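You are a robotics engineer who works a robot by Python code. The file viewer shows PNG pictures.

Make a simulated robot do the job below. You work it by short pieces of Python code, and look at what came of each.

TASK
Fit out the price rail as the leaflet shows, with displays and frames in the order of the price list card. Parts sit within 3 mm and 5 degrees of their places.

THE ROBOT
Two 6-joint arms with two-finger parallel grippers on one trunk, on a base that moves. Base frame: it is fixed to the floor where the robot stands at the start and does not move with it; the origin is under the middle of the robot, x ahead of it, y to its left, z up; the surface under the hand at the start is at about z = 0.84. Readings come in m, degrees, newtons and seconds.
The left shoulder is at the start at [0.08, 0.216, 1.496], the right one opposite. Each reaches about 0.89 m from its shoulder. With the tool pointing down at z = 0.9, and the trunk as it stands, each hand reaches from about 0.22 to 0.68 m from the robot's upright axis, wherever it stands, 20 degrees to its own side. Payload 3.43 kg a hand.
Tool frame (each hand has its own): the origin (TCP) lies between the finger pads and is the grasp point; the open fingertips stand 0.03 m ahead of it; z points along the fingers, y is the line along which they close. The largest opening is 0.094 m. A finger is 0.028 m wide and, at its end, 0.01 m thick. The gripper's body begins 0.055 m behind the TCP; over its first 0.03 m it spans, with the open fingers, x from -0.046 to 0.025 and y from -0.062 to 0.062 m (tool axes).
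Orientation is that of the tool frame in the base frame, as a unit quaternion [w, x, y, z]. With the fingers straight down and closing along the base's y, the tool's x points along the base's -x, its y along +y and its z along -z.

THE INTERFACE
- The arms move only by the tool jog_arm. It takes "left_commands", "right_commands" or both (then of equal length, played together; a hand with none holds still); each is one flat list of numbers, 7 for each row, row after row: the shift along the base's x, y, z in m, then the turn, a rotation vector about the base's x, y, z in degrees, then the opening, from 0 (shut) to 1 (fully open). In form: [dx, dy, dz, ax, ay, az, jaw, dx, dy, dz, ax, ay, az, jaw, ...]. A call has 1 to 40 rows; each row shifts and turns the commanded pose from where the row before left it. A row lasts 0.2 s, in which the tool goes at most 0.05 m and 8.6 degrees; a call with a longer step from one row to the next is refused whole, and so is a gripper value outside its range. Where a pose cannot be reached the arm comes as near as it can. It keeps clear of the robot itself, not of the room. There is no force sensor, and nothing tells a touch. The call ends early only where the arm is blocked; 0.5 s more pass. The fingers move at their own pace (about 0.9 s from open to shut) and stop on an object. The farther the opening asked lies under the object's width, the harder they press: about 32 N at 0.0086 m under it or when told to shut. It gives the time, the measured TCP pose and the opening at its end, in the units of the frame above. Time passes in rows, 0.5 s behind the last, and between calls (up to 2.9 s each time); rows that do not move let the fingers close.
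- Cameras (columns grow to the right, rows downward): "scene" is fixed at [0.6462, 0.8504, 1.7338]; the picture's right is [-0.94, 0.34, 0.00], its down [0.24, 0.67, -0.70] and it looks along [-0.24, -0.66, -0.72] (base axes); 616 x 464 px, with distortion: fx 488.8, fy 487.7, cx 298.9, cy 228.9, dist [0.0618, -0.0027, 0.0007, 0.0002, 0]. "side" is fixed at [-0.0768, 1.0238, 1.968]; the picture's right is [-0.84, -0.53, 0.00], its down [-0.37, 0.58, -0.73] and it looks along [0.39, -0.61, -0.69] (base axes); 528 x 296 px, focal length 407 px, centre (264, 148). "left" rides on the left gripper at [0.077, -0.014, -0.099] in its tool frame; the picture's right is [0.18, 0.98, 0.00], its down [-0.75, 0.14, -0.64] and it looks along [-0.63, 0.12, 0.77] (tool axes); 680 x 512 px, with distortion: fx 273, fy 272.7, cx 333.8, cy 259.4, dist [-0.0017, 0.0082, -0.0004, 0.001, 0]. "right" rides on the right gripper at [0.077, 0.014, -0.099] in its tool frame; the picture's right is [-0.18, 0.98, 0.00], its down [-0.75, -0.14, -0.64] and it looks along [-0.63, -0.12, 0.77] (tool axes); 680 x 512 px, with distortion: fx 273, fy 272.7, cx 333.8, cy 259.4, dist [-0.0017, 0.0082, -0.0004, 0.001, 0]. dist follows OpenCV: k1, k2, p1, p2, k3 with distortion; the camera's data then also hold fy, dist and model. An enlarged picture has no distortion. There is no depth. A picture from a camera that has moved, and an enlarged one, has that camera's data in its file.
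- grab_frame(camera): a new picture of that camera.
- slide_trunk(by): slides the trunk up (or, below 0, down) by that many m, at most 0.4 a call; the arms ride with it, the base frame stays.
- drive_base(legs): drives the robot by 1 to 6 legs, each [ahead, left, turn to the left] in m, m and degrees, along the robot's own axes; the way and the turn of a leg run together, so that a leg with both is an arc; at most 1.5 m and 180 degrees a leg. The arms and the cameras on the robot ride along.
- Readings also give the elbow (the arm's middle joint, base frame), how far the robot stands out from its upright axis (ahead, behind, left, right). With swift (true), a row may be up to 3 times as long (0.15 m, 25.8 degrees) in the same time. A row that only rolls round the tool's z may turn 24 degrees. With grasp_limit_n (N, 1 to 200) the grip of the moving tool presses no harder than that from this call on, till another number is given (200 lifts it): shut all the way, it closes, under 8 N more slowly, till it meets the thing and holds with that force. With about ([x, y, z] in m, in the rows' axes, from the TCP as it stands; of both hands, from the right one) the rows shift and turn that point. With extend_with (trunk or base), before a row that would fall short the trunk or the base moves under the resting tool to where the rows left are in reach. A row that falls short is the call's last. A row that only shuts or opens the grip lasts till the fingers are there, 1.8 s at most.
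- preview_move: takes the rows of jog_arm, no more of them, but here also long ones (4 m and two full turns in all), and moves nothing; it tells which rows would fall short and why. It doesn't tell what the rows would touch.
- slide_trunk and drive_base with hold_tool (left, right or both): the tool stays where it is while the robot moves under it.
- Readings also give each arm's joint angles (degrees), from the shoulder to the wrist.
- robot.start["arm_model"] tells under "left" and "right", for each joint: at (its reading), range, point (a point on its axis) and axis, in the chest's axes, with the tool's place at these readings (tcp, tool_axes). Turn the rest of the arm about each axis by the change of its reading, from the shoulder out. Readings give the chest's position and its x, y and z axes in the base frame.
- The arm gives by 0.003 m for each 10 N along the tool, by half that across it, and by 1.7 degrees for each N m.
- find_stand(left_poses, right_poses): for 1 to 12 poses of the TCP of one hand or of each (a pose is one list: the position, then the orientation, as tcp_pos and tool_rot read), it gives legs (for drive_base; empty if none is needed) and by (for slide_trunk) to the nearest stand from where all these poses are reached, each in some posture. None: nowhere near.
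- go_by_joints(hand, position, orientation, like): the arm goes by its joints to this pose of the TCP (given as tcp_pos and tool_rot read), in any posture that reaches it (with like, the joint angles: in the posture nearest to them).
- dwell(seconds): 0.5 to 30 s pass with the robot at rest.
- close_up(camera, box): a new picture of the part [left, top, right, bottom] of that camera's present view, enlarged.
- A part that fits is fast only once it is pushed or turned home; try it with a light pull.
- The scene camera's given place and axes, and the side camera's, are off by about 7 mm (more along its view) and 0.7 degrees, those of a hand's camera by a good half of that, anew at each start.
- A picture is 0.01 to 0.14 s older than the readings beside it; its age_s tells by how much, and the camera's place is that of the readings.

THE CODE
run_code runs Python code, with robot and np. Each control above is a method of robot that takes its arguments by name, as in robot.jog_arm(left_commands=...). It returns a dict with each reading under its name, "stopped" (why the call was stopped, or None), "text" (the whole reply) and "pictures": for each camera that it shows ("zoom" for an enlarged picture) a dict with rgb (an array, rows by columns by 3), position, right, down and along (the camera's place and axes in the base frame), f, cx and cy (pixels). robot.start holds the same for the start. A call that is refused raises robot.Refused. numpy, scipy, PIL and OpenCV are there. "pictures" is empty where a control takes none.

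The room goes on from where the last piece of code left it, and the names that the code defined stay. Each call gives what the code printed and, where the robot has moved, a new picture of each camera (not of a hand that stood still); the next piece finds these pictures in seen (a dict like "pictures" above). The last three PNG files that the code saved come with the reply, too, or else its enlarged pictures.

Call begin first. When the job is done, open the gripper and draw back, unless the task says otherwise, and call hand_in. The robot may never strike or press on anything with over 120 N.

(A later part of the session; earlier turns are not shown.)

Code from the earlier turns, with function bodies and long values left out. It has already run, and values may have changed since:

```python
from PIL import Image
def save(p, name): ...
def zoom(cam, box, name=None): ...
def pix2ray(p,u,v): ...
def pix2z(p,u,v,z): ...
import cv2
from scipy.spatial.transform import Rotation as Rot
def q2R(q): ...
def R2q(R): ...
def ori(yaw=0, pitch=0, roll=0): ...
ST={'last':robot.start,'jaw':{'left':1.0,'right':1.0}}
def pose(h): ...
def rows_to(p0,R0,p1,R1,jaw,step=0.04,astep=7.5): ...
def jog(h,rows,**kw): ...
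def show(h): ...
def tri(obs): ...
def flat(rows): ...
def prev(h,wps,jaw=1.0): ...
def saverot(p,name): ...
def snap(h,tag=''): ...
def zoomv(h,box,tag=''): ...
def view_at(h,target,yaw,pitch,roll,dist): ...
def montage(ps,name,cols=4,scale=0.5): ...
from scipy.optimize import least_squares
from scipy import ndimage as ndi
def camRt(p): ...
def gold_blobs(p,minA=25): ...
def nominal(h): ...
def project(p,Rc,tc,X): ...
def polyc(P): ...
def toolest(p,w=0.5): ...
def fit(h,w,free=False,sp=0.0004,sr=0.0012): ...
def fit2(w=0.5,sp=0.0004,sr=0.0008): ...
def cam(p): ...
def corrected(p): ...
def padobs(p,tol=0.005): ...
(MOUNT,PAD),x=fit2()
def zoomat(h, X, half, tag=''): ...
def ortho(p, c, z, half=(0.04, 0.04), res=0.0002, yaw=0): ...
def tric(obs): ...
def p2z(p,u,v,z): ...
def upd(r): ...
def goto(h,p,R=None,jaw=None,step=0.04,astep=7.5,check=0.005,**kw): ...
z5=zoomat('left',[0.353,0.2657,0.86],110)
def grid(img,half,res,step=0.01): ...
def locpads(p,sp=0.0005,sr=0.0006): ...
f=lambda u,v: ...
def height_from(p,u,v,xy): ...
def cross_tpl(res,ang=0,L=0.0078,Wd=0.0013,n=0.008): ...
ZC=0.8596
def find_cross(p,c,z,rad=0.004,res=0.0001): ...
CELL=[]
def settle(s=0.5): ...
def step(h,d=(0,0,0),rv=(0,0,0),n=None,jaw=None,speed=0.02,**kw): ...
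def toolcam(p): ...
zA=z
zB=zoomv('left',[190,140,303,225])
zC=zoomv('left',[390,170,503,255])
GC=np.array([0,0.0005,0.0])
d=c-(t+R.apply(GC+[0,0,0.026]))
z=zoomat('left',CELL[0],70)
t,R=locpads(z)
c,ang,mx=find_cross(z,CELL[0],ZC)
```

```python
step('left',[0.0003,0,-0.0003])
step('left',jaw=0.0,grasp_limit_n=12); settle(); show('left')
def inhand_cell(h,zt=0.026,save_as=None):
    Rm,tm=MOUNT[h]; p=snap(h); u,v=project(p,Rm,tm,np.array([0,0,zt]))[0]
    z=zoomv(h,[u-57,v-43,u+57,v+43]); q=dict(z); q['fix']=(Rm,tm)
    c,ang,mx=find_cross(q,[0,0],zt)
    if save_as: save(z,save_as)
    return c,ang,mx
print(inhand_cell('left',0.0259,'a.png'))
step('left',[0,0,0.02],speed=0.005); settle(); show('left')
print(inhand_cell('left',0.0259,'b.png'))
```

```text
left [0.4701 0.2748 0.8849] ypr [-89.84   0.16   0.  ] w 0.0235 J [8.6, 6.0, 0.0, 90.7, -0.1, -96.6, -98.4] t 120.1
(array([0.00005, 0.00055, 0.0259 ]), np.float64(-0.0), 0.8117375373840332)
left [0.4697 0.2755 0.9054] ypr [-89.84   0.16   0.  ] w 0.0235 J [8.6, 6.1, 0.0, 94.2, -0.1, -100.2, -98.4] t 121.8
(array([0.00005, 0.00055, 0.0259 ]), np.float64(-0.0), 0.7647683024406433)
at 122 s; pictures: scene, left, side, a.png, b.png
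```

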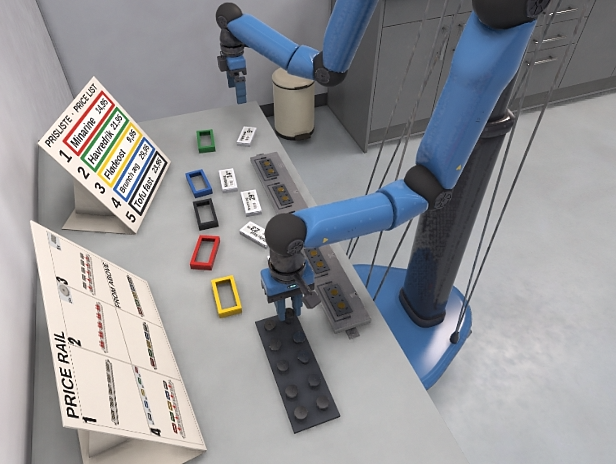

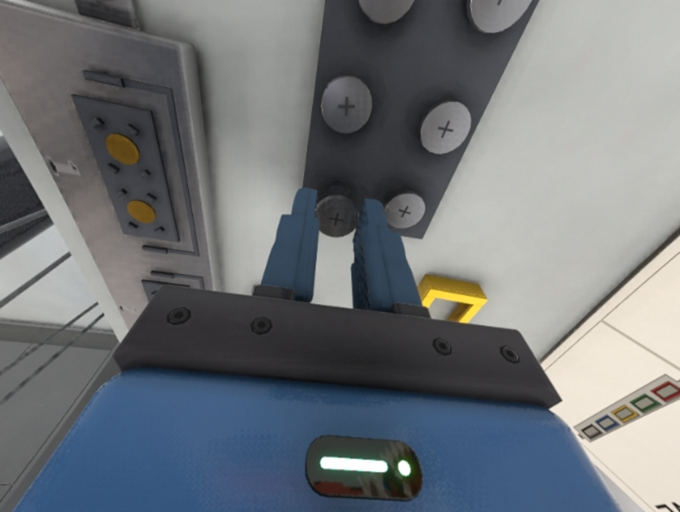

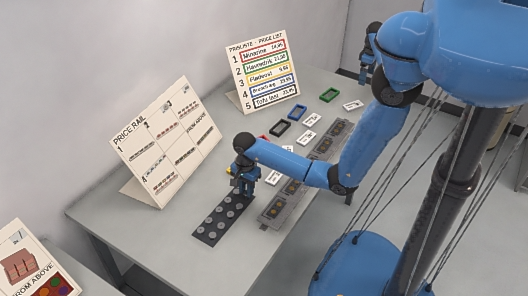

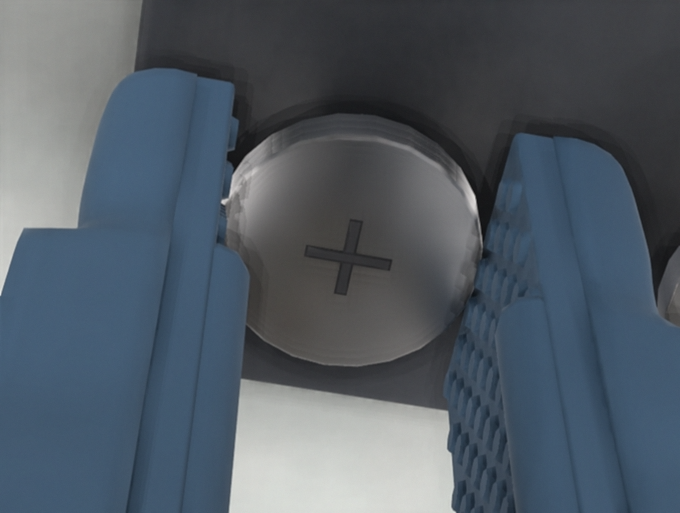

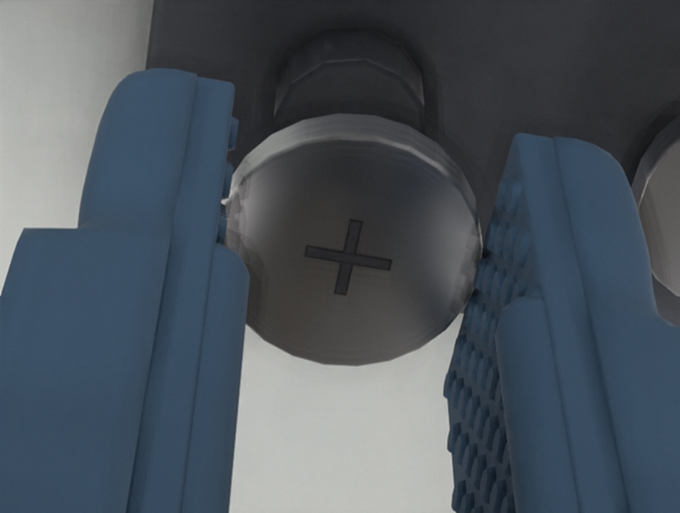

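```python
SLOT=(PAD[0::2]+PAD[1::2])/2; ZR=0.8565
def seg(a,b,n_out,stepl=0.002):
    a=np.array(a,float);b=np.array(b,float); n=max(1,int(np.linalg.norm(b-a)/stepl)); s=(np.arange(n)+0.5)/n
    return np.c_[a+np.outer(s,b-a),np.tile(n_out,(n,1))]
def slot_edges(k,camp,M):
    # rows: x,y,z,nx,ny,nz,id ; dark inside, outward normal n
    c=SLOT[k]; out=[]
    def add(a,b,n,ztop,id_):
        a=np.array(a)+c[:2]; b=np.array(b)+c[:2]
        E=seg([*a,0],[*b,0],[*n,0]); facing=((camp[:2]-E[:,:2])@np.array(n))>0
        E[:,2]=np.where(facing,ZR,ztop); out.append(np.c_[E,np.full(len(E),id_)])
    px,py,ui,uo,vi,vo=M; zp=ZR+0.002; zu=ZR+0.0008
    add((px,-py+.002),(px,py-.002),(1,0),zp,0); add((-px,-py+.002),(-px,py-.002),(-1,0),zp,1)
    for s in (1,-1):
        add((-px+.002,s*py),(px-.002,s*py),(0,s),zp,2)
        add((0.010,s*vi),(ui-.002,s*vi),(0,-s),zu,5); add((0.010,s*vo),(uo-.002,s*vo),(0,s),zu,6)
    add((ui,-vi+.002),(ui,vi-.002),(-1,0),zu,3); add((uo,-vo+.002),(uo,vo-.002),(1,0),zu,4)
    return np.vstack(out)
def measure(p,Rc,tc,E,rng=0.0015,pol=1,chan=None,minq=4.0,maskf=None):
    # returns indices and measured outward offsets' image points
    im=np.asarray(p['rgb']).astype(np.float32); g=im.mean(2) if chan is None else chan(im)
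    X=E[:,:3]; N=E[:,3:6]; T=np.cross(N,[0,0,1.0]) if E.shape[1]<10 else E[:,7:10]
    front=Rc.inv().apply(X-tc)[:,2]>0.03
    uv=project(p,Rc,tc,X); tn=project(p,Rc,tc,X+T*0.0005)-uv; nn=project(p,Rc,tc,X+N*0.0005)-uv
    tl=np.linalg.norm(tn,axis=1,keepdims=True); tn=tn/tl; n2=np.c_[-tn[:,1],tn[:,0]]; sg=np.sum(n2*nn,1); n2*=np.sign(sg)[:,None]; sc=np.abs(sg)/0.0005
    S=np.linspace(-1,1,41); Hh,Ww=g.shape
    L=np.maximum(rng*sc,2.5)
    prof=0; ok=front.copy()
    for a in (-1.2,-0.6,0,0.6,1.2):
        P=uv[:,None,:]+n2[:,None,:]*(S[None,:,None]*L[:,None,None])+(tn*tl*a)[:,None,:]
        ok&=(P[...,0].min(1)>1)&(P[...,0].max(1)<Ww-2)&(P[...,1].min(1)>1)&(P[...,1].max(1)<Hh-2)
        prof=prof+ndi.map_coordinates(g,[P[...,1],P[...,0]],order=1,mode='nearest')/5
        if a==0 and maskf is not None:
            mk=maskf(p); ok&=~(ndi.map_coordinates(mk.astype(np.uint8),[P[...,1],P[...,0]],order=0,mode='nearest').max(1)>0)
    dx=L/20; gr=np.array([ndi.gaussian_filter1d(prof[i],max(0.6,0.8/dx[i]),order=1,mode='nearest')/dx[i] for i in range(len(prof))])
    gr=gr*pol if pol else np.abs(gr)
    j=np.clip(gr.argmax(1),1,39); I=np.arange(len(j)); a,b,c=gr[I,j-1],gr[I,j],gr[I,j+1]
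    off=np.clip(0.5*(a-c)/np.minimum(a-2*b+c,-1e-6),-1,1); s=(j+off-20)*dx
    ok&=(b>minq)&(j>2)&(j<38)
    return ok,uv+n2*s[:,None],n2,sc
def hand_mask(p):
    key='_hm'
    if key in p: return p[key]
    h=p['h']; Rm,tm=MOUNT[h]; w=p.get('w',ST['last'][h+'_width']); m=np.zeros(p['rgb'].shape[:2],np.uint8)
    boxes=[(-0.046,0.027,-0.064,0.064,-0.085,-0.053)]
    for s in (1,-1):
        boxes+=[(-0.0155,0.0155,s*(w/2-0.001)+0.0005,s*(w/2+0.013)+0.0005,-0.01,0.031),(-0.0165,0.0165,s*(w/2-0.002)+0.0005,s*(w/2+0.021)+0.0005,-0.06,0.008)]
    for b in boxes+p.get('held',[]):
        C=np.array([[x,y,z] for x in b[0:2] for y in b[2:4] for z in b[4:6]]); uv=project({**p,'dist':None},Rm,tm,C)
        cv2.fillConvexPoly(m,cv2.convexHull(np.clip(uv,-20000,20000).astype(np.int32)),1)
    # everything under the body's edge
    C=np.array([[0.027,y,z] for y in (-0.064,0.064) for z in (-0.053,-0.1)]); uv=project({**p,'dist':None},Rm,tm,C)
    cv2.fillConvexPoly(m,cv2.convexHull(np.clip(uv,-20000,20000).astype(np.int32)),1)
    p[key]=m; return m
def overlay(p,Rc,tc,E,ok=None,meas=None,name='a.png',k=1.5):
    im=cv2.resize(np.asarray(p['rgb']).astype(np.uint8),None,fx=k,fy=k,interpolation=cv2.INTER_CUBIC); uv=project(p,Rc,tc,E[:,:3])
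    for i,(u,v) in enumerate(uv):
        if abs(u)<5000 and abs(v)<5000: cv2.circle(im,(int(((u+.5)*k-.5)*8),int(((v+.5)*k-.5)*8)),8,(0,255,0) if ok is None or ok[i] else (255,0,0),-1,cv2.LINE_AA,3)
    Image.fromarray(im).save(name)
SM=np.array([0.017,0.0401,0.0253,0.0283,0.049,0.052])
z5['w']=0.094; zA['w']=0.036
Rc,tc=cam(z5); E=slot_edges(0,tc,SM); ok,m,n2,sc=measure(z5,Rc,tc,E,minq=2,maskf=hand_mask)
d=np.sum((m-project(z5,Rc,tc,E[:,:3]))*n2,1)/sc*1000
for i in range(7):
    for s in (1,-1):
        sel=ok&(E[:,6]==i)&((E[:,3]+E[:,4])*s>0)
        if sel.any(): print(i,s,sel.sum(),np.median(d[sel]).round(2),d[sel].std().round(2))
overlay(z5,Rc,tc,E,ok)
```

```text
0 1 38 0.58 0.01
1 -1 38 0.77 0.23
2 1 15 0.65 0.02
2 -1 15 0.33 0.01
3 -1 46 -0.79 0.01
4 1 49 0.8 0.01
5 1 6 0.14 0.0
5 -1 6 -0.17 0.0
6 1 8 0.3 0.01
6 -1 8 0.03 0.01
at 122 s; pictures: a.png
```

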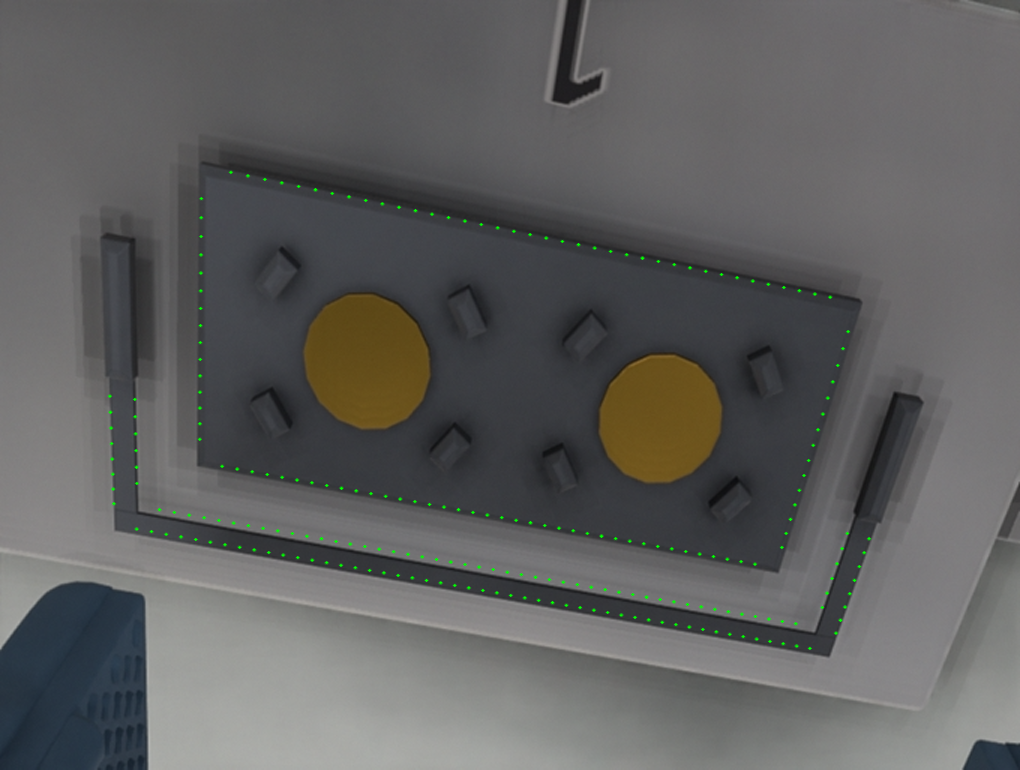

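```python
SM=np.array([0.0176,0.0406,0.0261,0.0291,0.0491,0.0521])
FILLED=set(); COVERED=set()
def pad_edges(k):
    a=np.linspace(0,2*np.pi,24,endpoint=False); n=np.c_[np.cos(a),np.sin(a),0*a]
    return np.c_[PAD[k]+n*0.00797,n,np.full(24,9)]
def localize(p,sp=0.0006,sr=0.0007,name=None,verbose=True,slots=range(5)):
    t0,R0=toolest(p); Rm,tm=MOUNT[p['h']]; e=np.zeros(6)
    def cc(e):
        R=Rot.from_rotvec(e[3:])*R0; return R*Rm,t0+e[:3]+R.apply(tm)
    for it,rng in enumerate((0.002,0.001,0.0008)):
        Rc,tc=cc(e); Es=[]
        for k in slots:
            if np.linalg.norm(SLOT[k,:2]-t0[:2])>0.2: continue
            E=slot_edges(k,tc,SM)
            if k in COVERED: E=E[E[:,6]>=3]
            Es.append(E)
        E=np.vstack(Es); ok,m,n2,sc=measure(p,Rc,tc,E,rng=rng,minq=1.5,maskf=hand_mask)
        def res(e):
            Rc,tc=cc(e); d=np.sum((m[ok]-project(p,Rc,tc,E[ok,:3]))*n2[ok],1)/sc[ok]/0.00012
            d=np.sign(d)*np.sqrt(np.log1p(d*d*(0.1 if it==0 else 1))/(0.1 if it==0 else 1))*0.35
            return np.r_[d,e[:3]/sp,e[3:]/sr]
        s=least_squares(res,e,x_scale=0.001); e=s.x
    p['fix']=cc(e); Rc,tc=p['fix']
    d=np.sum((m-project(p,Rc,tc,E[:,:3]))*n2,1)/sc*1000; good=ok&(abs(d)<0.2)
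    sd=np.sqrt(np.diag(np.linalg.inv(s.jac.T@s.jac)))
    nx=int((good&(abs(E[:,3])>0.5)).sum()); ny=int((good&(abs(E[:,4])>0.5)).sum())
    if verbose: print('  loc e',(e*1000).round(2),'n',ok.sum(),'good x,y',nx,ny,'sd',(sd[:3]*1000).round(2))
    p['nloc']=(nx,ny)
    if name: overlay(p,Rc,tc,E,good,name=name)
    return t0+e[:3],Rot.from_rotvec(e[3:])*R0
def look(h,box=(190,20,500,252),held=[],name=None,**kw):
    z=zoomv(h,box); z['w']=ST['last'][h+'_width']; z['held']=list(held)
    t,R=localize(z,name=name,**kw); return z,t,R
CH=np.array([0.00005,0.00055,0.0259])
HELDC=[(-0.013,0.013,-0.013,0.014,0.025,0.032)]
goto('left',[0.45,0.26,0.93],ori(-90))
tgt=PAD[9]+[0,0,0.005]-ori(-90).apply(CH)
t=prev('left',[([0.353,0.0,0.93],ori(-90)),(tgt+[0,0,0.03],ori(-90)),(tgt-[0,0,0.01],ori(-90))],0.0)
goto('left',[0.36,0.1,0.93],ori(-90)); goto('left',tgt+[0,0,0.035],ori(-90)); goto('left',tgt+[0,0,0.012],ori(-90),step=0.008); settle(); show('left')
z,t,R=look('left',held=HELDC,name='a.png'); print(t, (t+R.apply(CH)-PAD[9])*1000)
```

```text
16 left hand would fall short: row 13, 14, 15, 16 (row 13: the arm would meet the robot's body; short by 0.012 m and 0.0 degrees; no clear posture reaches the last pose from here; it does with the base -0.071 m ahead and -0.071 to the left; it does with the tool turned by [-15.0, 0.0, 0.0] degrees about the base axes; with extend_with the robot looks for a place from which the rows are in reach)
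MSG: ["left hand out of reach, approached as far as the arm can: row 8 (row 8: the arm would meet the robot's body; short by 0.01 m and 0.0 degrees)"]
left [ 0.3518 -0.2038  0.9273] ypr [-90.08  -0.49   0.  ] w 0.0235 J [-56.9, 23.8, 0.0, 73.2, 0.2, -96.7, -33.2] t 126.4
Traceback (most recent call last):
  File "code33", line 39, in <module>
    goto('left',[0.36,0.1,0.93],ori(-90)); goto('left',tgt+[0,0,0.035],ori(-90)); goto('left',tgt+[0,0,0.012],ori(-90),step=0.008); settle(); show('left')
                                           ~~~~^^^^^^^^^^^^^^^^^^^^^^^^^^^^^^^^^
  File "code23", line 17, in goto
    show(h); raise RuntimeError('goto did not arrive')
             ^^^^^^^^^^^^^^^^^^^^^^^^^^^^^^^^^^^^^^^^^
RuntimeError: goto did not arrive
at 126 s; pictures: scene, left, side
```

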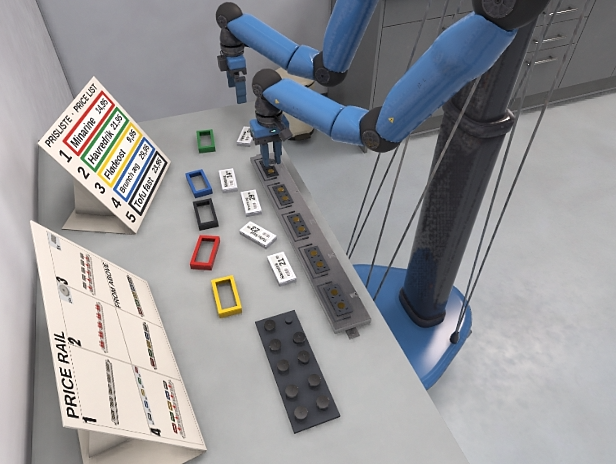

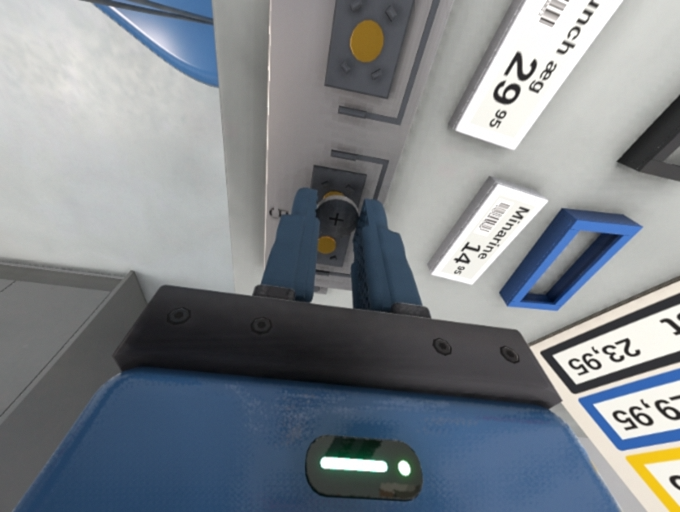

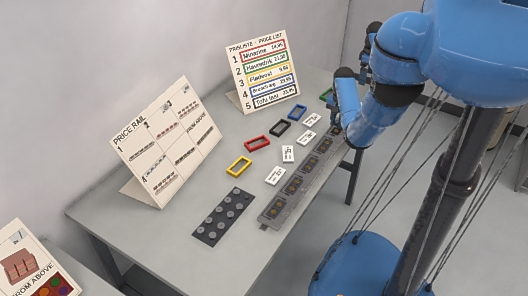

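```python
goto('left',[0.353,-0.12,0.935],ori(-90))
r=upd(robot.drive_base(legs=[[0,-0.10,0]])); print(r['text'])
settle(1.0); show('left')
z,t,R=look('left',held=HELDC,name='a.png'); print(t)
t=prev('left',[(tgt+[0,0,0.03],ori(-90)),(tgt-[0,0,0.01],ori(-90))],0.0)
```

```text
t: 129.2
left_tcp_pos: [0.3539, -0.2228, 0.9344]
left_tool_rot: [-0.001, 0.708, 0.706, 0.003]
left_width: 0.0235
left_joint angles: [-51.0, 12.9, 0.0, 90.7, -0.2, -103.6, -39.2]
left_elbow: [0.1566, 0.0252, 1.103]
right_tcp_pos: [0.3609, -0.6231, 0.9696]
right_tool_rot: [0.001, -0.001, 1.0, 0.0]
right_width: 0.0942
right_joint angles: [47.3, 10.7, 0.0, 100.1, 0.0, -110.5, -47.4]
right_elbow: [0.1492, -0.3923, 1.0973]
trunk travel left (down, up): [-0.778, 0.062]
robot x, y, heading: [0.0021, -0.1027, -0.2]
stands out: [0.415, 0.332, 0.348, 0.584]
chest position: [0.0008, -0.1037, 1.4467]
chest axes: [[1.0, -0.0004, -0.0002], [0.0004, 1.0, 0.0024], [0.0002, -0.0024, 1.0]]
left [ 0.3543 -0.221   0.9354] ypr [-90.16   0.08   0.08] w 0.0235 J [-51.0, 12.8, 0.0, 90.7, -0.2, -103.6, -39.2] t 130.2
  loc e [-0.64 -0.29  0.19 -0.08  0.06  0.  ] n 177 good x,y 107 69 sd [0.08 0.08 0.18]
[ 0.35316619 -0.22085856  0.93516336]
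3 every row is in reach
at 130 s; pictures: scene, right, left, side, a.png
```

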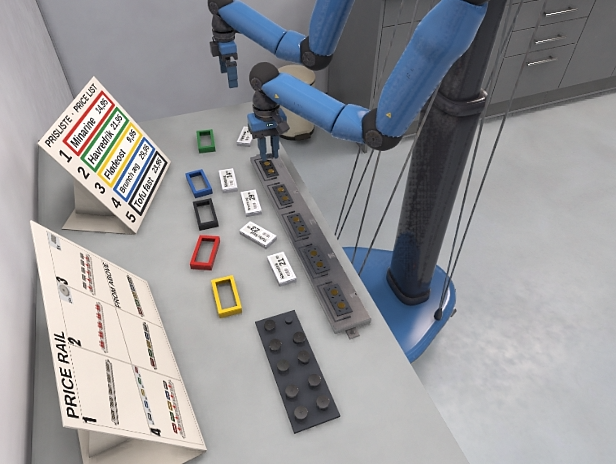

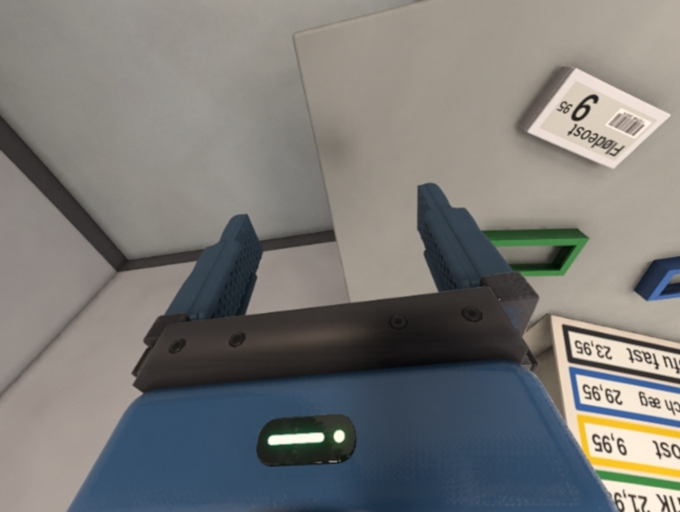

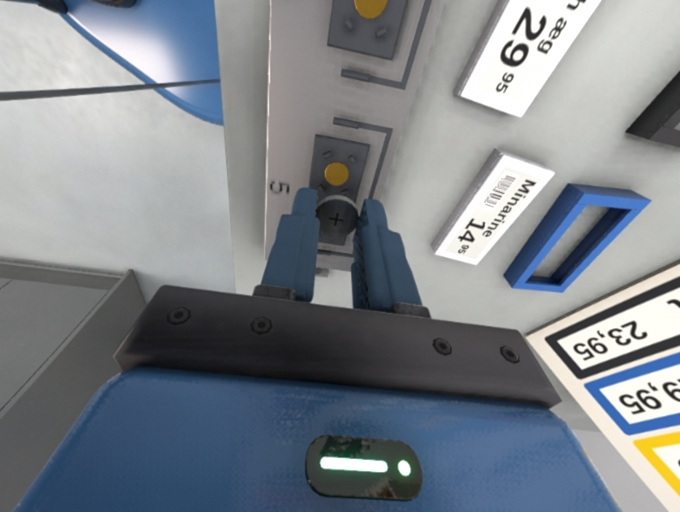

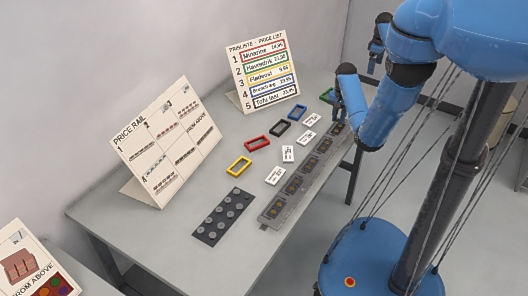

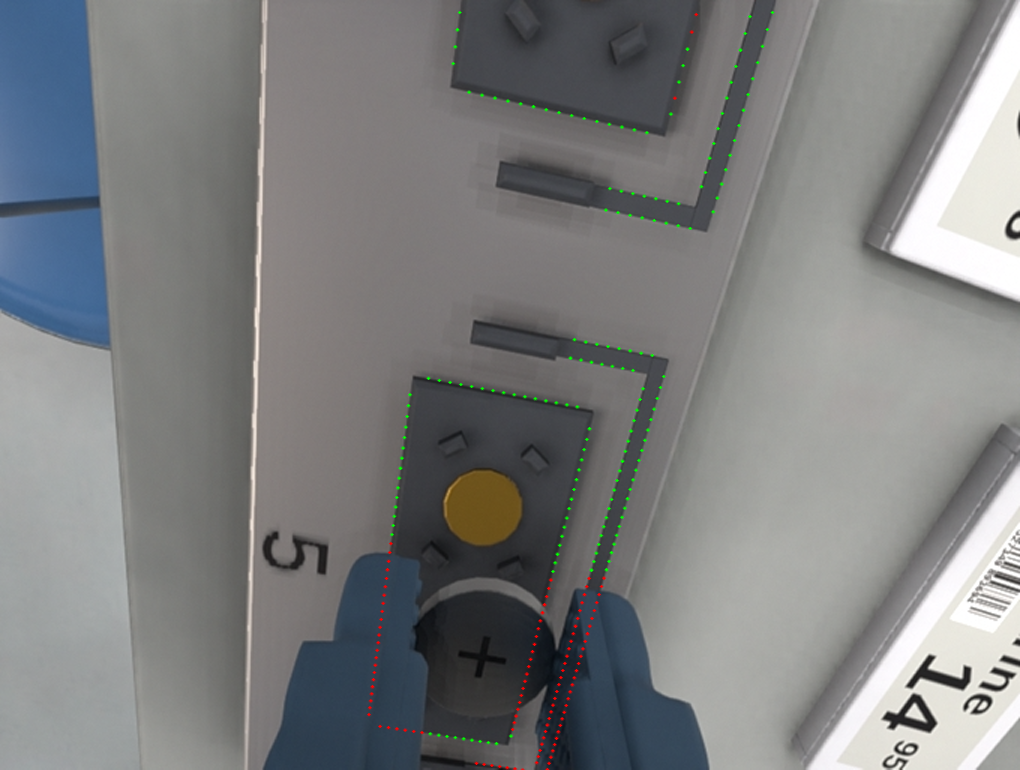

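```python
def servo(h,goal,G,Rg,held=[],tol=0.00025,n=5,name=None,box=(190,20,500,252),rtol=0.35,**kw):
    # bring tool point G to world goal
    for i in range(n+1):
        z,t,R=look(h,box=box,held=held,name=name,verbose=False,**kw)
        err=np.array(goal)-(t+R.apply(G)); rv=(Rg*R.inv()).as_rotvec(degrees=True)
        print('  servo err',(err*1000).round(2),'rot',rv.round(2),z['nloc'])
        if min(z['nloc'])<8: raise RuntimeError('weak localisation')
        okr=np.abs(rv).max()<rtol
        if (np.abs(err[:2]).max()<tol and abs(err[2])<0.0008 and okr) or i==n: return z,t,R,err
        if okr: rv=rv*0
        dR=Rot.from_rotvec(rv,degrees=True); d=err-(dR.apply(R.apply(G))-R.apply(G))
        if np.linalg.norm(err)<0.002: d=d*0.8
        step(h,d,rv,speed=0.008); settle()
print(inhand_cell('left',0.0259,'b.png'))
step('left',[0,tgt[1]-t0_y if False else tgt[1]+0.22086,-0.015],speed=0.015); settle()
z,t,R,err=servo('left',PAD[9]+[0,0,0.005+0.0055],CH,ori(-90),HELDC,name='a.png')
```

```text
(array([0.00005, 0.00055, 0.0259 ]), np.float64(-0.0), 0.8794925212860107)
  servo err [ -1.34   0.84 -24.16] rot [-0.15  0.11  0.15] (123, 28)
  servo err [ 0.22  0.55 -0.27] rot [-0.13  0.15  0.16] (103, 19)
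  servo err [-0.3  -0.26  0.04] rot [-0.13  0.07  0.17] (98, 19)
  servo err [-0.29 -0.25  0.01] rot [-0.13  0.07  0.17] (98, 19)
  servo err [-0.13  0.81  0.42] rot [-0.15  0.09  0.15] (102, 19)
  servo err [-0.03 -0.16  0.1 ] rot [-0.11  0.04  0.12] (100, 19)
at 137 s; pictures: scene, left, side, b.png, a.png
```

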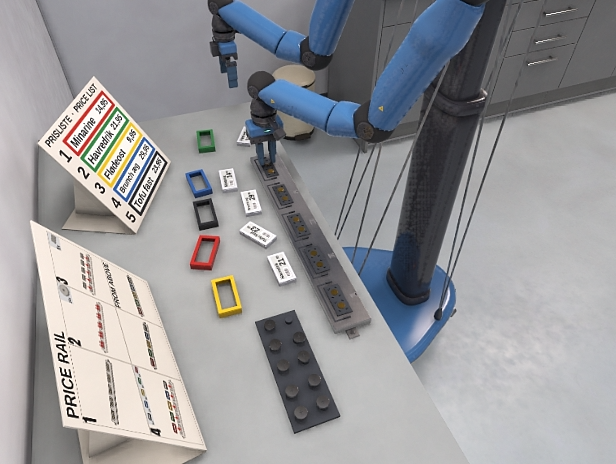

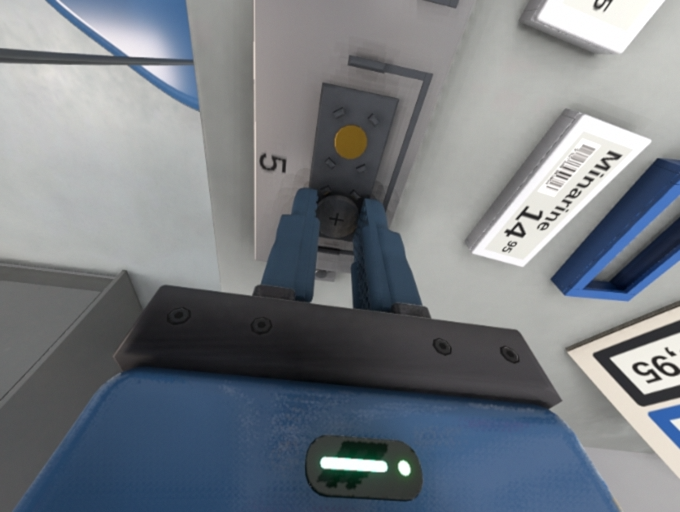

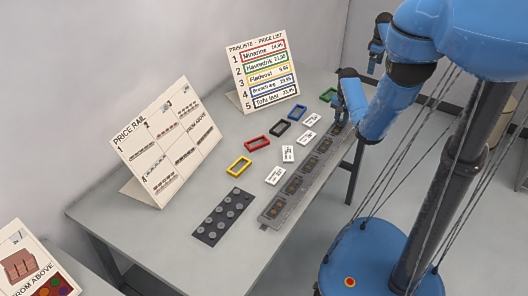

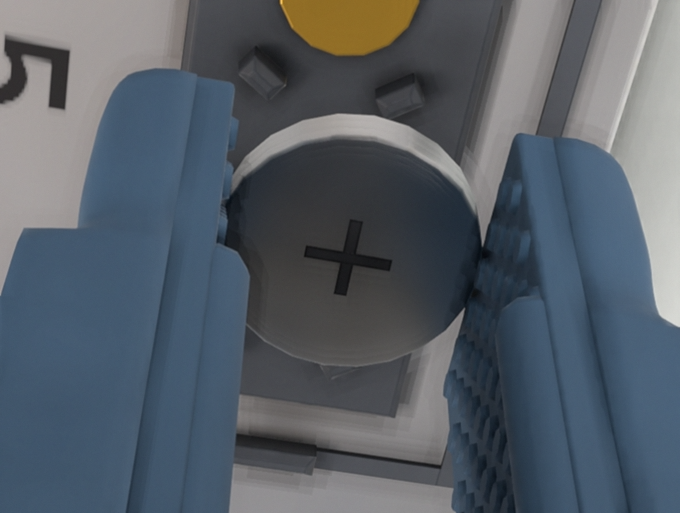

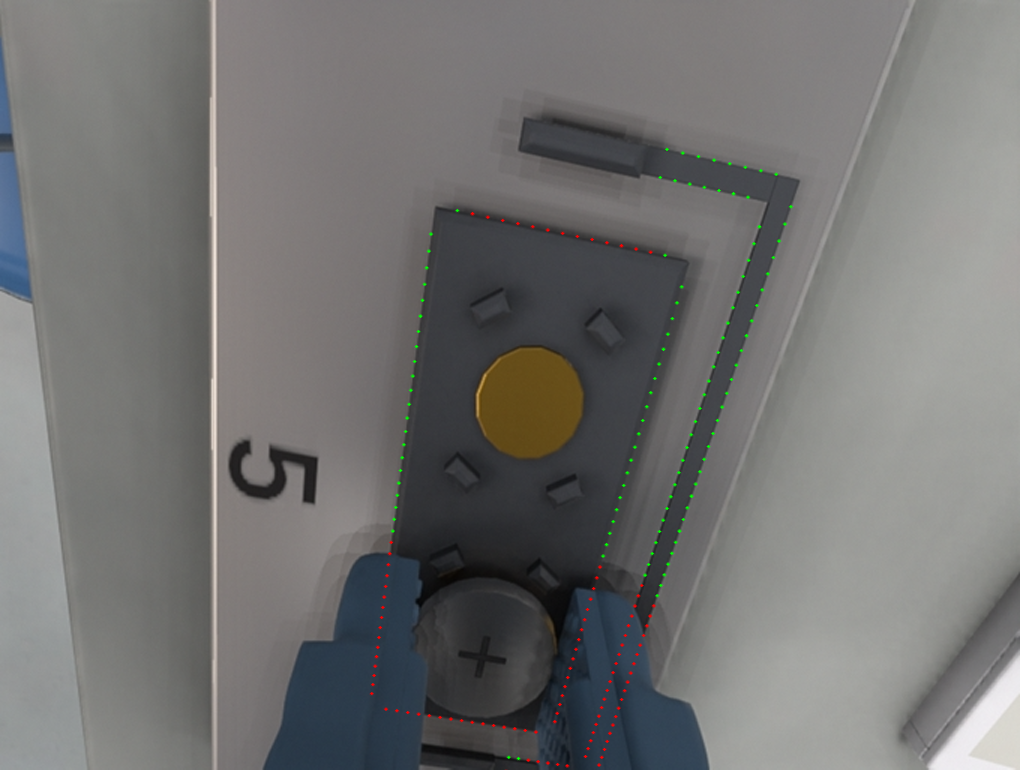

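```python
step('left',[0,0,-0.003],speed=0.0015); settle()
z,t,R=look('left',held=HELDC); print((t+R.apply(CH)-PAD[9])*1000); print(inhand_cell('left',0.0259,'a.png'))
step('left',[0,0,-0.0028],speed=0.0015); settle(); show('left')
z,t,R=look('left',held=HELDC); print((t+R.apply(CH)-PAD[9])*1000); print(inhand_cell('left',0.0259,'b.png'))
```

```text
loc e [-1.02 -0.11  0.26 -0.04  0.06  0.18] n 140 good x,y 100 26 sd [0.06 0.1  0.17]
[-0.1556254  -0.04159146  7.8443217 ]
(array([0.00005, 0.00055, 0.0259 ]), np.float64(-0.0), 0.832486629486084)
left [ 0.3524 -0.2539  0.8913] ypr [-90.     0.24   0.08] w 0.0235 J [-53.6, 16.7, 0.0, 77.4, -0.2, -94.2, -36.6] t 140.0
  loc e [-0.75 -0.02 -0.29 -0.02  0.06  0.08] n 137 good x,y 97 26 sd [0.06 0.1  0.17]
[-0.01859828 -0.24692062  5.13260362]
(array([0.00005, 0.00055, 0.0259 ]), np.float64(-0.0), 0.8465867042541504)
at 140 s; pictures: scene, left, side, a.png, b.png
```

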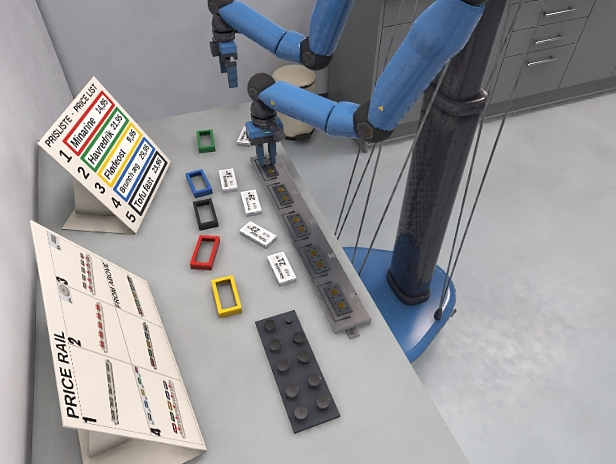

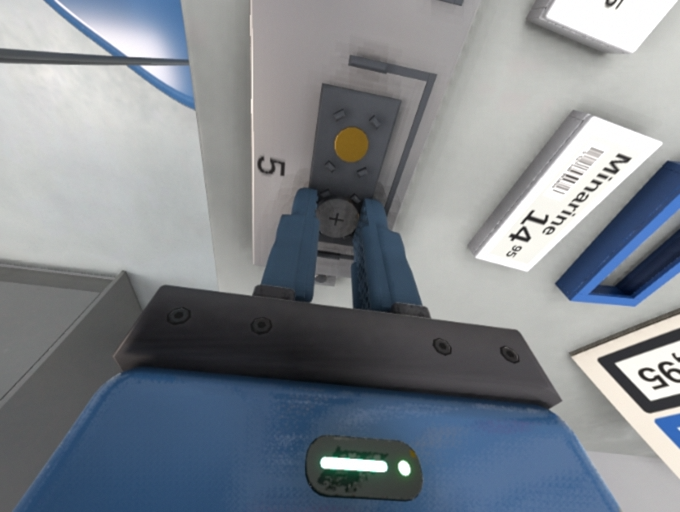

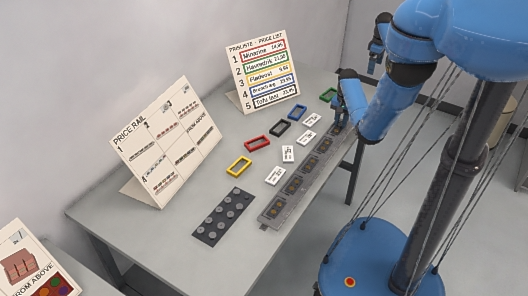

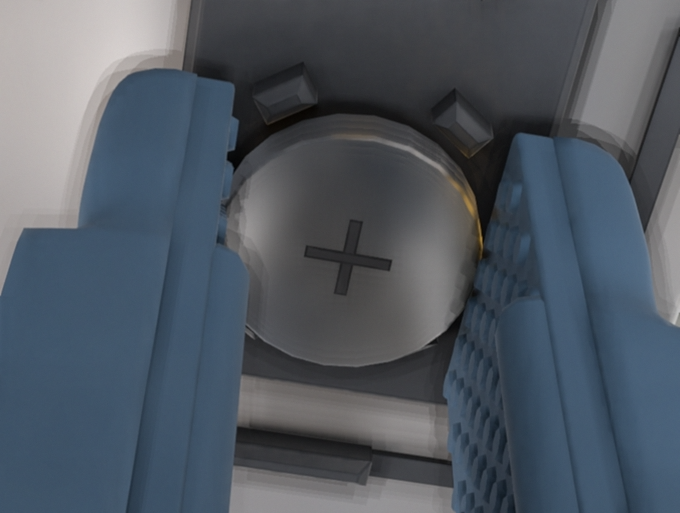

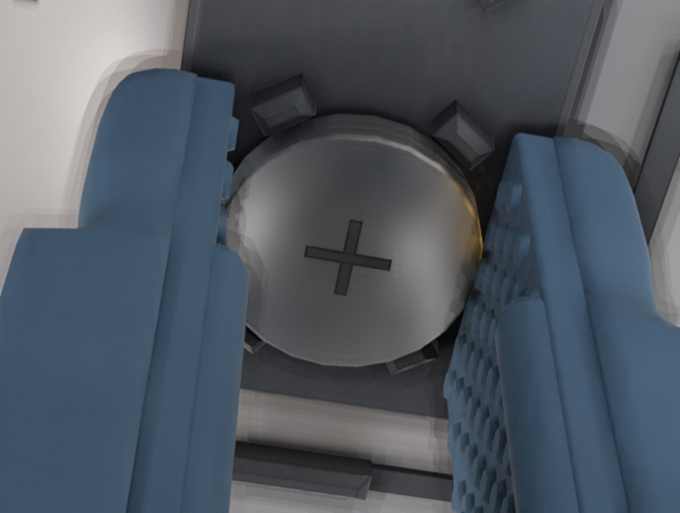

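```python
for i in range(2):
    step('left',[0,0,-0.001]); settle()
    z,t,R=look('left',held=HELDC,verbose=False); print((t+R.apply(CH)-PAD[9])*1000, inhand_cell('left',0.0259,'a.png'))
step('left',jaw=0.031/0.094); settle(); 
z,t,R=look('left',held=HELDC,verbose=False); print((t+R.apply(CH)-PAD[9])*1000)
step('left',[0,0,0.012],speed=0.004); settle()
z,t,R=look('left',verbose=False); print((t+R.apply(CH)-PAD[9])*1000)
zz=zoomat('left',PAD[9],57); zz['fix']=z['fix']; c,ang,mx=find_cross(zz,PAD[9],PAD[9,2]+0.005); print((c-PAD[9])*1000,ang,mx); save(zz,'b.png')
```

```text
[ 0.12305773 -0.44192229  5.10837333] (array([0.00005, 0.00055, 0.0259 ]), np.float64(-0.0), 0.8438404202461243)
[ 0.16318107 -0.43868673  5.04401825] (array([0.00005, 0.00055, 0.0259 ]), np.float64(-0.0), 0.8453471660614014)
[0.03823916 0.53834842 3.26200999]
[ 0.39611497  0.20073548 14.94448384]
[ 0.25 -0.45  5.  ] -0.0 0.7852355241775513
at 145 s; pictures: scene, left, side, a.png, b.png
```

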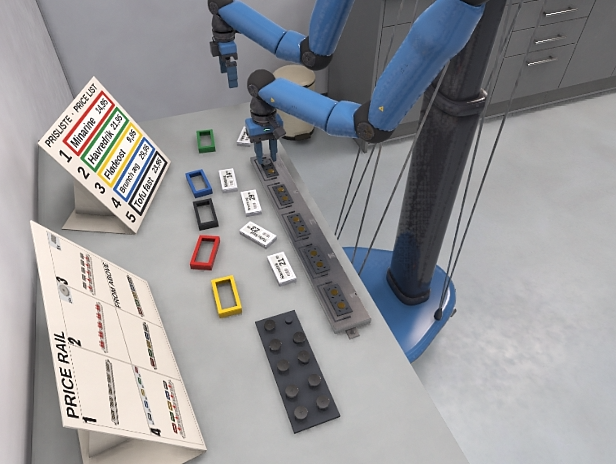

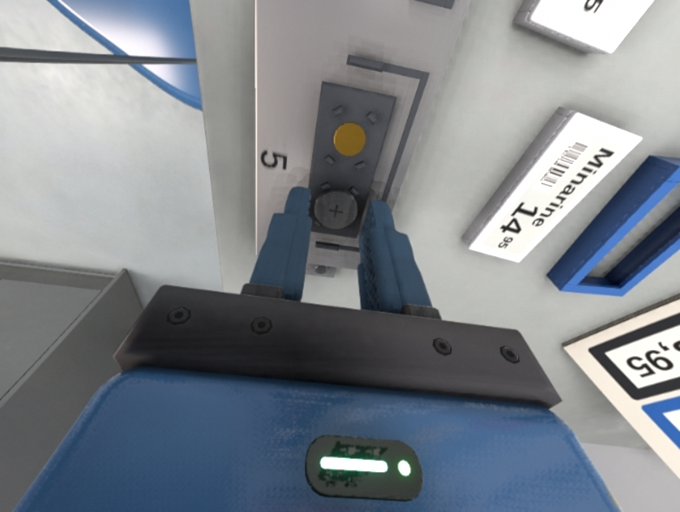

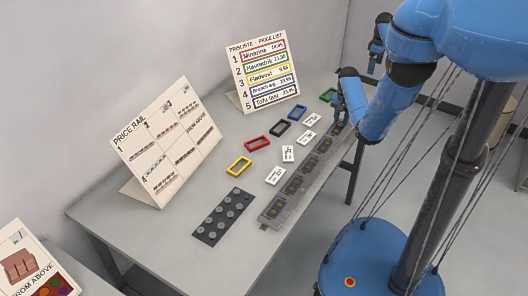

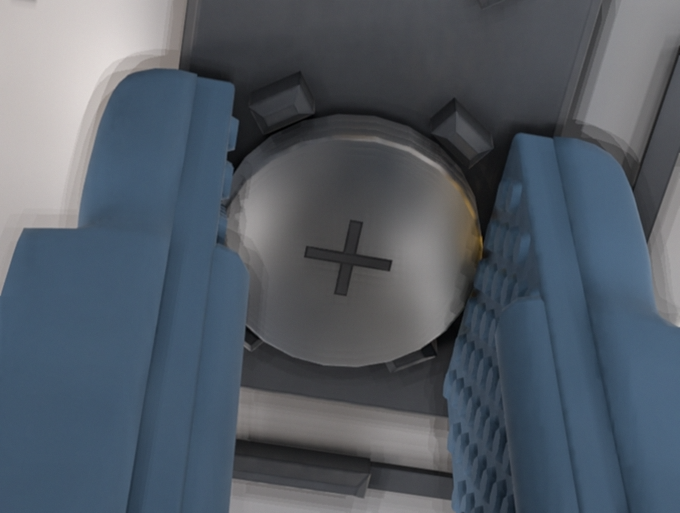

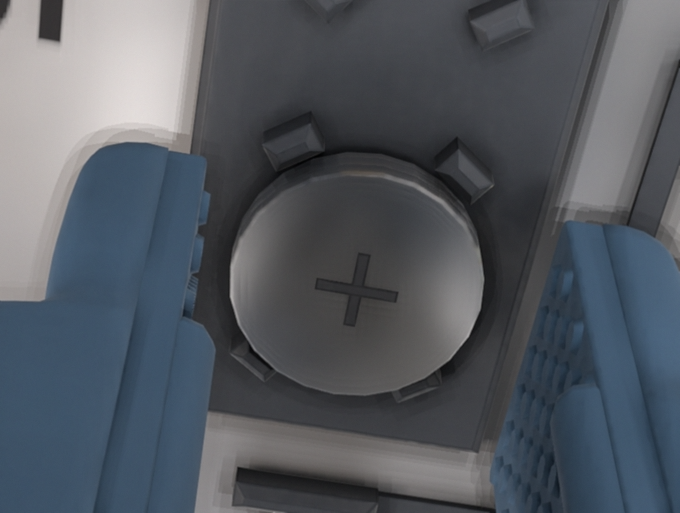

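```python
z,t,R,err=servo('left',PAD[9]+[0.0001,-0.0003,0.0052],CH,ori(-90),HELDC,tol=0.0004,n=3)
step('left',jaw=0.0,grasp_limit_n=2); settle(); show('left')
def cellpos(k,z=None,name=None):
    if z is None: z,t,R=look('left',held=HELDC,verbose=False)
    zz=zoomat('left',PAD[k],57); zz['fix']=z['fix']; c,ang,mx=find_cross(zz,PAD[k],PAD[k,2]+0.005)
    if name: save(zz,name)
    return ((c-PAD[k])*1000).round(2),ang,round(mx,2)
z,t,R=look('left',held=HELDC,verbose=False); print((t+R.apply(CH)-PAD[9])*1000,cellpos(9,z))
for i in range(2):
    step('left',[0,0,0.001]); settle()
    z,t,R=look('left',held=HELDC,verbose=False); print((t+R.apply(CH)-PAD[9])*1000,cellpos(9,z,'a.png'),inhand_cell('left',0.0259))
```

```text
servo err [-0.31 -0.52 -9.68] rot [-0.06  0.11  0.02] (103, 25)
  servo err [0.19 0.09 0.13] rot [-0.01  0.14  0.06] (94, 31)
left [ 0.3518 -0.2544  0.8918] ypr [-90.     0.08   0.08] w 0.0238 J [-53.6, 16.7, 0.0, 77.6, -0.1, -94.2, -36.5] t 148.8
[-0.43008616 -0.51098025  5.19587469] (array([-0.45, -0.35,  5.  ]), np.float64(-0.0), 0.85)
[-0.28733829 -0.63143519  5.86475087] (array([-0.25, -0.85,  5.  ]), np.float64(-0.0), 0.84) (array([0.00035, 0.00045, 0.0259 ]), np.float64(-0.0), 0.8448196053504944)
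[-0.08396919 -0.80343208  6.63872862] (array([ 0.05, -1.45,  5.  ]), np.float64(-0.0), 0.83) (array([0.00035, 0.00045, 0.0259 ]), np.float64(-0.0), 0.8409097790718079)
at 151 s; pictures: scene, left, side, a.png
```

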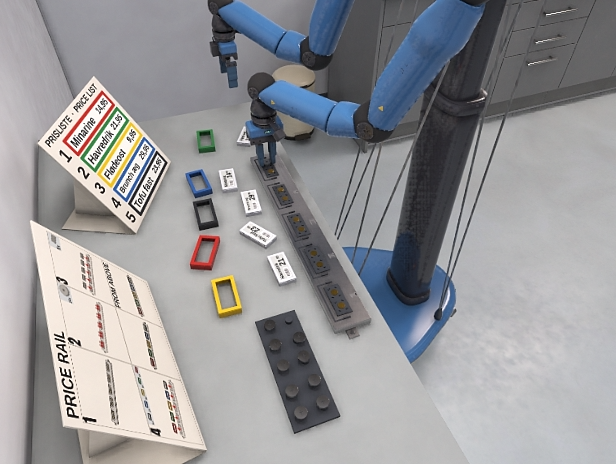

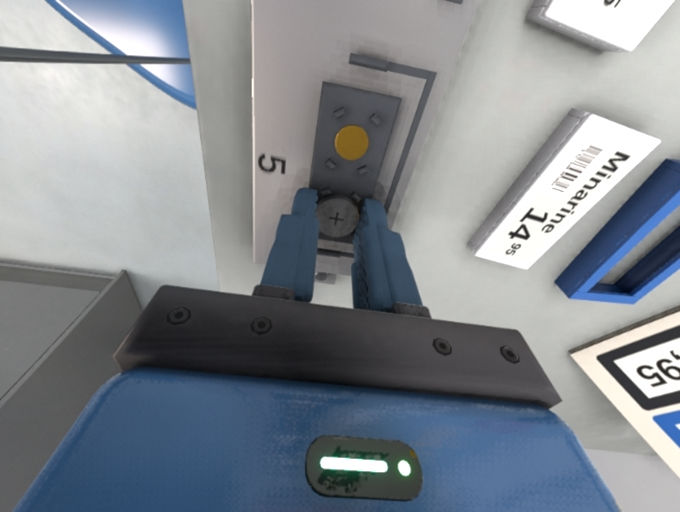

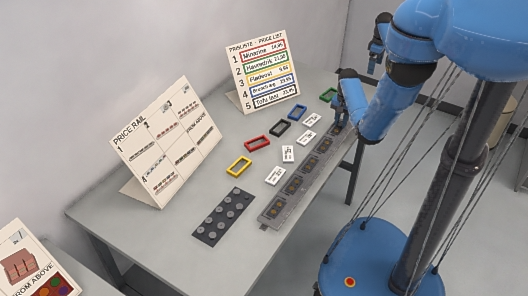

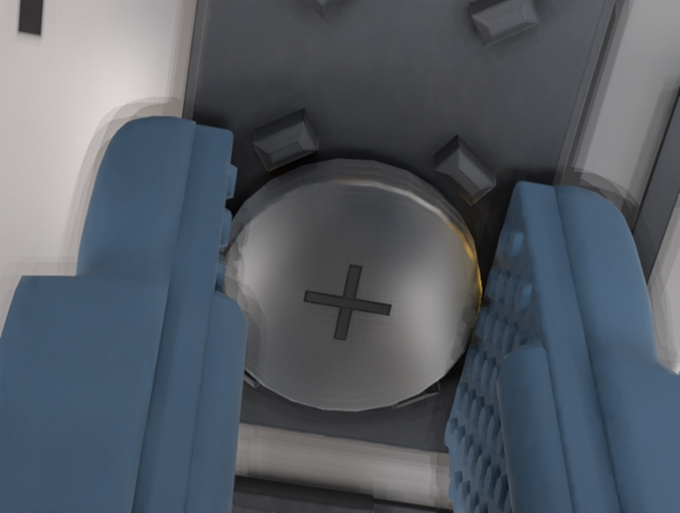

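```python
step('left',[0,0.0004,-0.002]); settle()
step('left',jaw=0.031/0.094,grasp_limit_n=12); step('left',[0,0,0.010],speed=0.004); settle(); print(cellpos(9))
step('left',jaw=0.0); settle(); show('left')
TIP=np.array([0,0.0005,0.030])
z,t,R,err=servo('left',PAD[9]+[0,0,0.005+0.002],TIP,ori(-90),tol=0.0008,n=2)
tot=0
for dz in (0.002,0.002,0.002,0.002,0.001):
    step('left',[0,0,-dz],speed=0.001); settle(); tot+=dz
    z,t,R=look('left',held=HELDC,verbose=False); print(round(tot*1000,1),((t+R.apply(TIP)-PAD[9])*1000).round(2))
step('left',[0,0,0.018],speed=0.004); step('left',jaw=0.031/0.094); settle(); print(cellpos(9,name='a.png'))
```

```text
(array([-0.75, -0.25,  5.  ]), np.float64(-0.0), 0.79)
left [ 0.3527 -0.2529  0.9002] ypr [-90.     0.     0.16] w 0.0002 J [-53.7, 16.4, 0.0, 79.6, -0.2, -95.9, -36.4] t 156.9
  servo err [ 0.93 -0.36 -3.22] rot [-0.01  0.16  0.07] (124, 17)
  servo err [ 0.64 -0.03 -0.05] rot [-0.02  0.2   0.04] (122, 17)
2.0 [-0.3  -0.23  5.16]
4.0 [ 0.63 -0.28  4.93]
6.0 [ 0.64 -0.21  4.91]
8.0 [ 0.64 -0.23  4.9 ]
9.0 [ 0.66 -0.22  4.9 ]
(array([ 0.25, -0.45,  5.  ]), np.float64(2.0), 0.7)
at 166 s; pictures: scene, left, side, a.png
```

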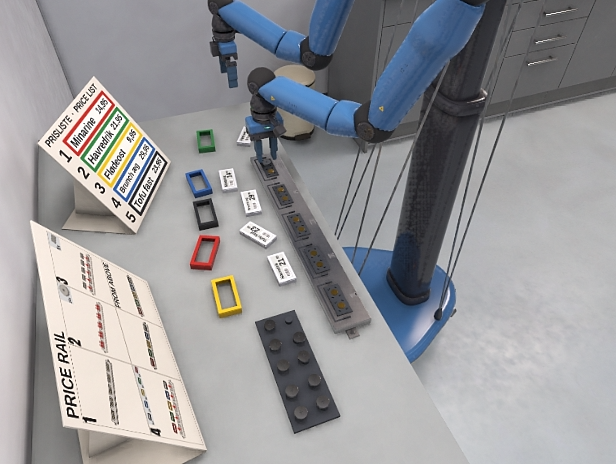

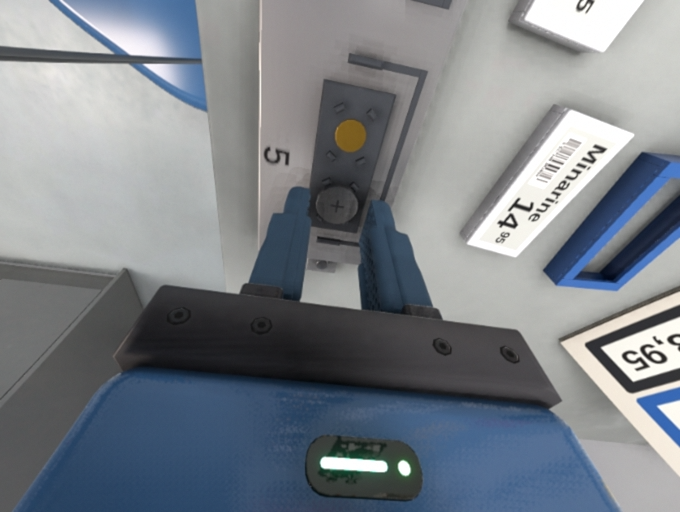

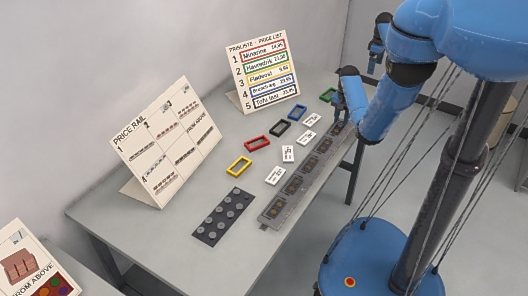

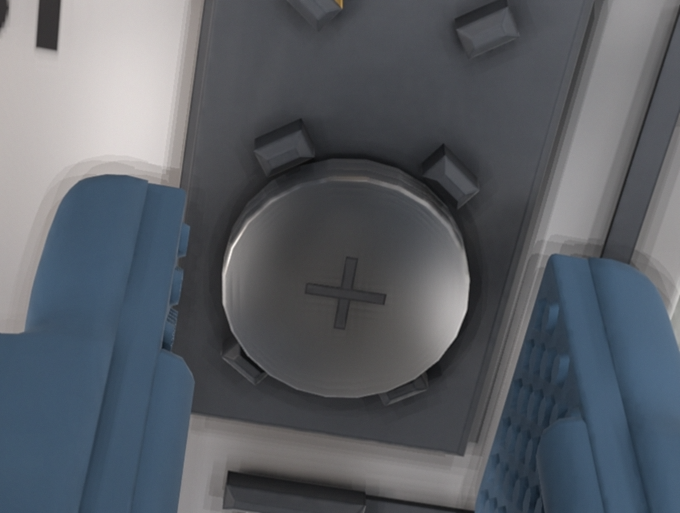

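```python
z,t,R,err=servo('left',PAD[9]+[0.0002,-0.0003,0.0052],CH,ori(-90),HELDC,tol=0.0004,n=3)
step('left',jaw=0.0,grasp_limit_n=2); settle(); show('left')
z,t,R=look('left',held=HELDC,verbose=False); print((t+R.apply(CH)-PAD[9])*1000,cellpos(9,z))
for i in range(2):
    step('left',[0,0,0.001]); settle()
    z,t,R=look('left',held=HELDC,verbose=False); print((t+R.apply(CH)-PAD[9])*1000,cellpos(9,z,'a.png'),inhand_cell('left',0.0259))
```

```text
servo err [  0.52  -0.3  -15.22] rot [-0.05  0.23  0.16] (109, 21)
  servo err [-0.28  0.19  0.28] rot [-0.08  0.23  0.12] (95, 29)
left [ 0.3532 -0.2545  0.8914] ypr [-90.16   0.16  -0.  ] w 0.0237 J [-53.6, 16.9, 0.0, 77.2, -0.1, -94.3, -36.5] t 170.0
[ 0.15274688 -0.83230804  5.48281392] (array([ 0.05, -0.55,  5.  ]), np.float64(2.0), 0.83)
[ 0.19564323 -0.90901374  5.98492686] (array([ 0.25, -0.55,  5.  ]), np.float64(2.0), 0.84) (array([0.00105, 0.00045, 0.0259 ]), np.float64(-2.0), 0.8435481786727905)
[ 0.37229262 -0.83233289  7.36149876] (array([ 0.35, -0.85,  5.  ]), np.float64(2.0), 0.84) (array([0.00135, 0.00025, 0.0259 ]), np.float64(-2.0), 0.8401641249656677)
at 173 s; pictures: scene, left, side, a.png
```

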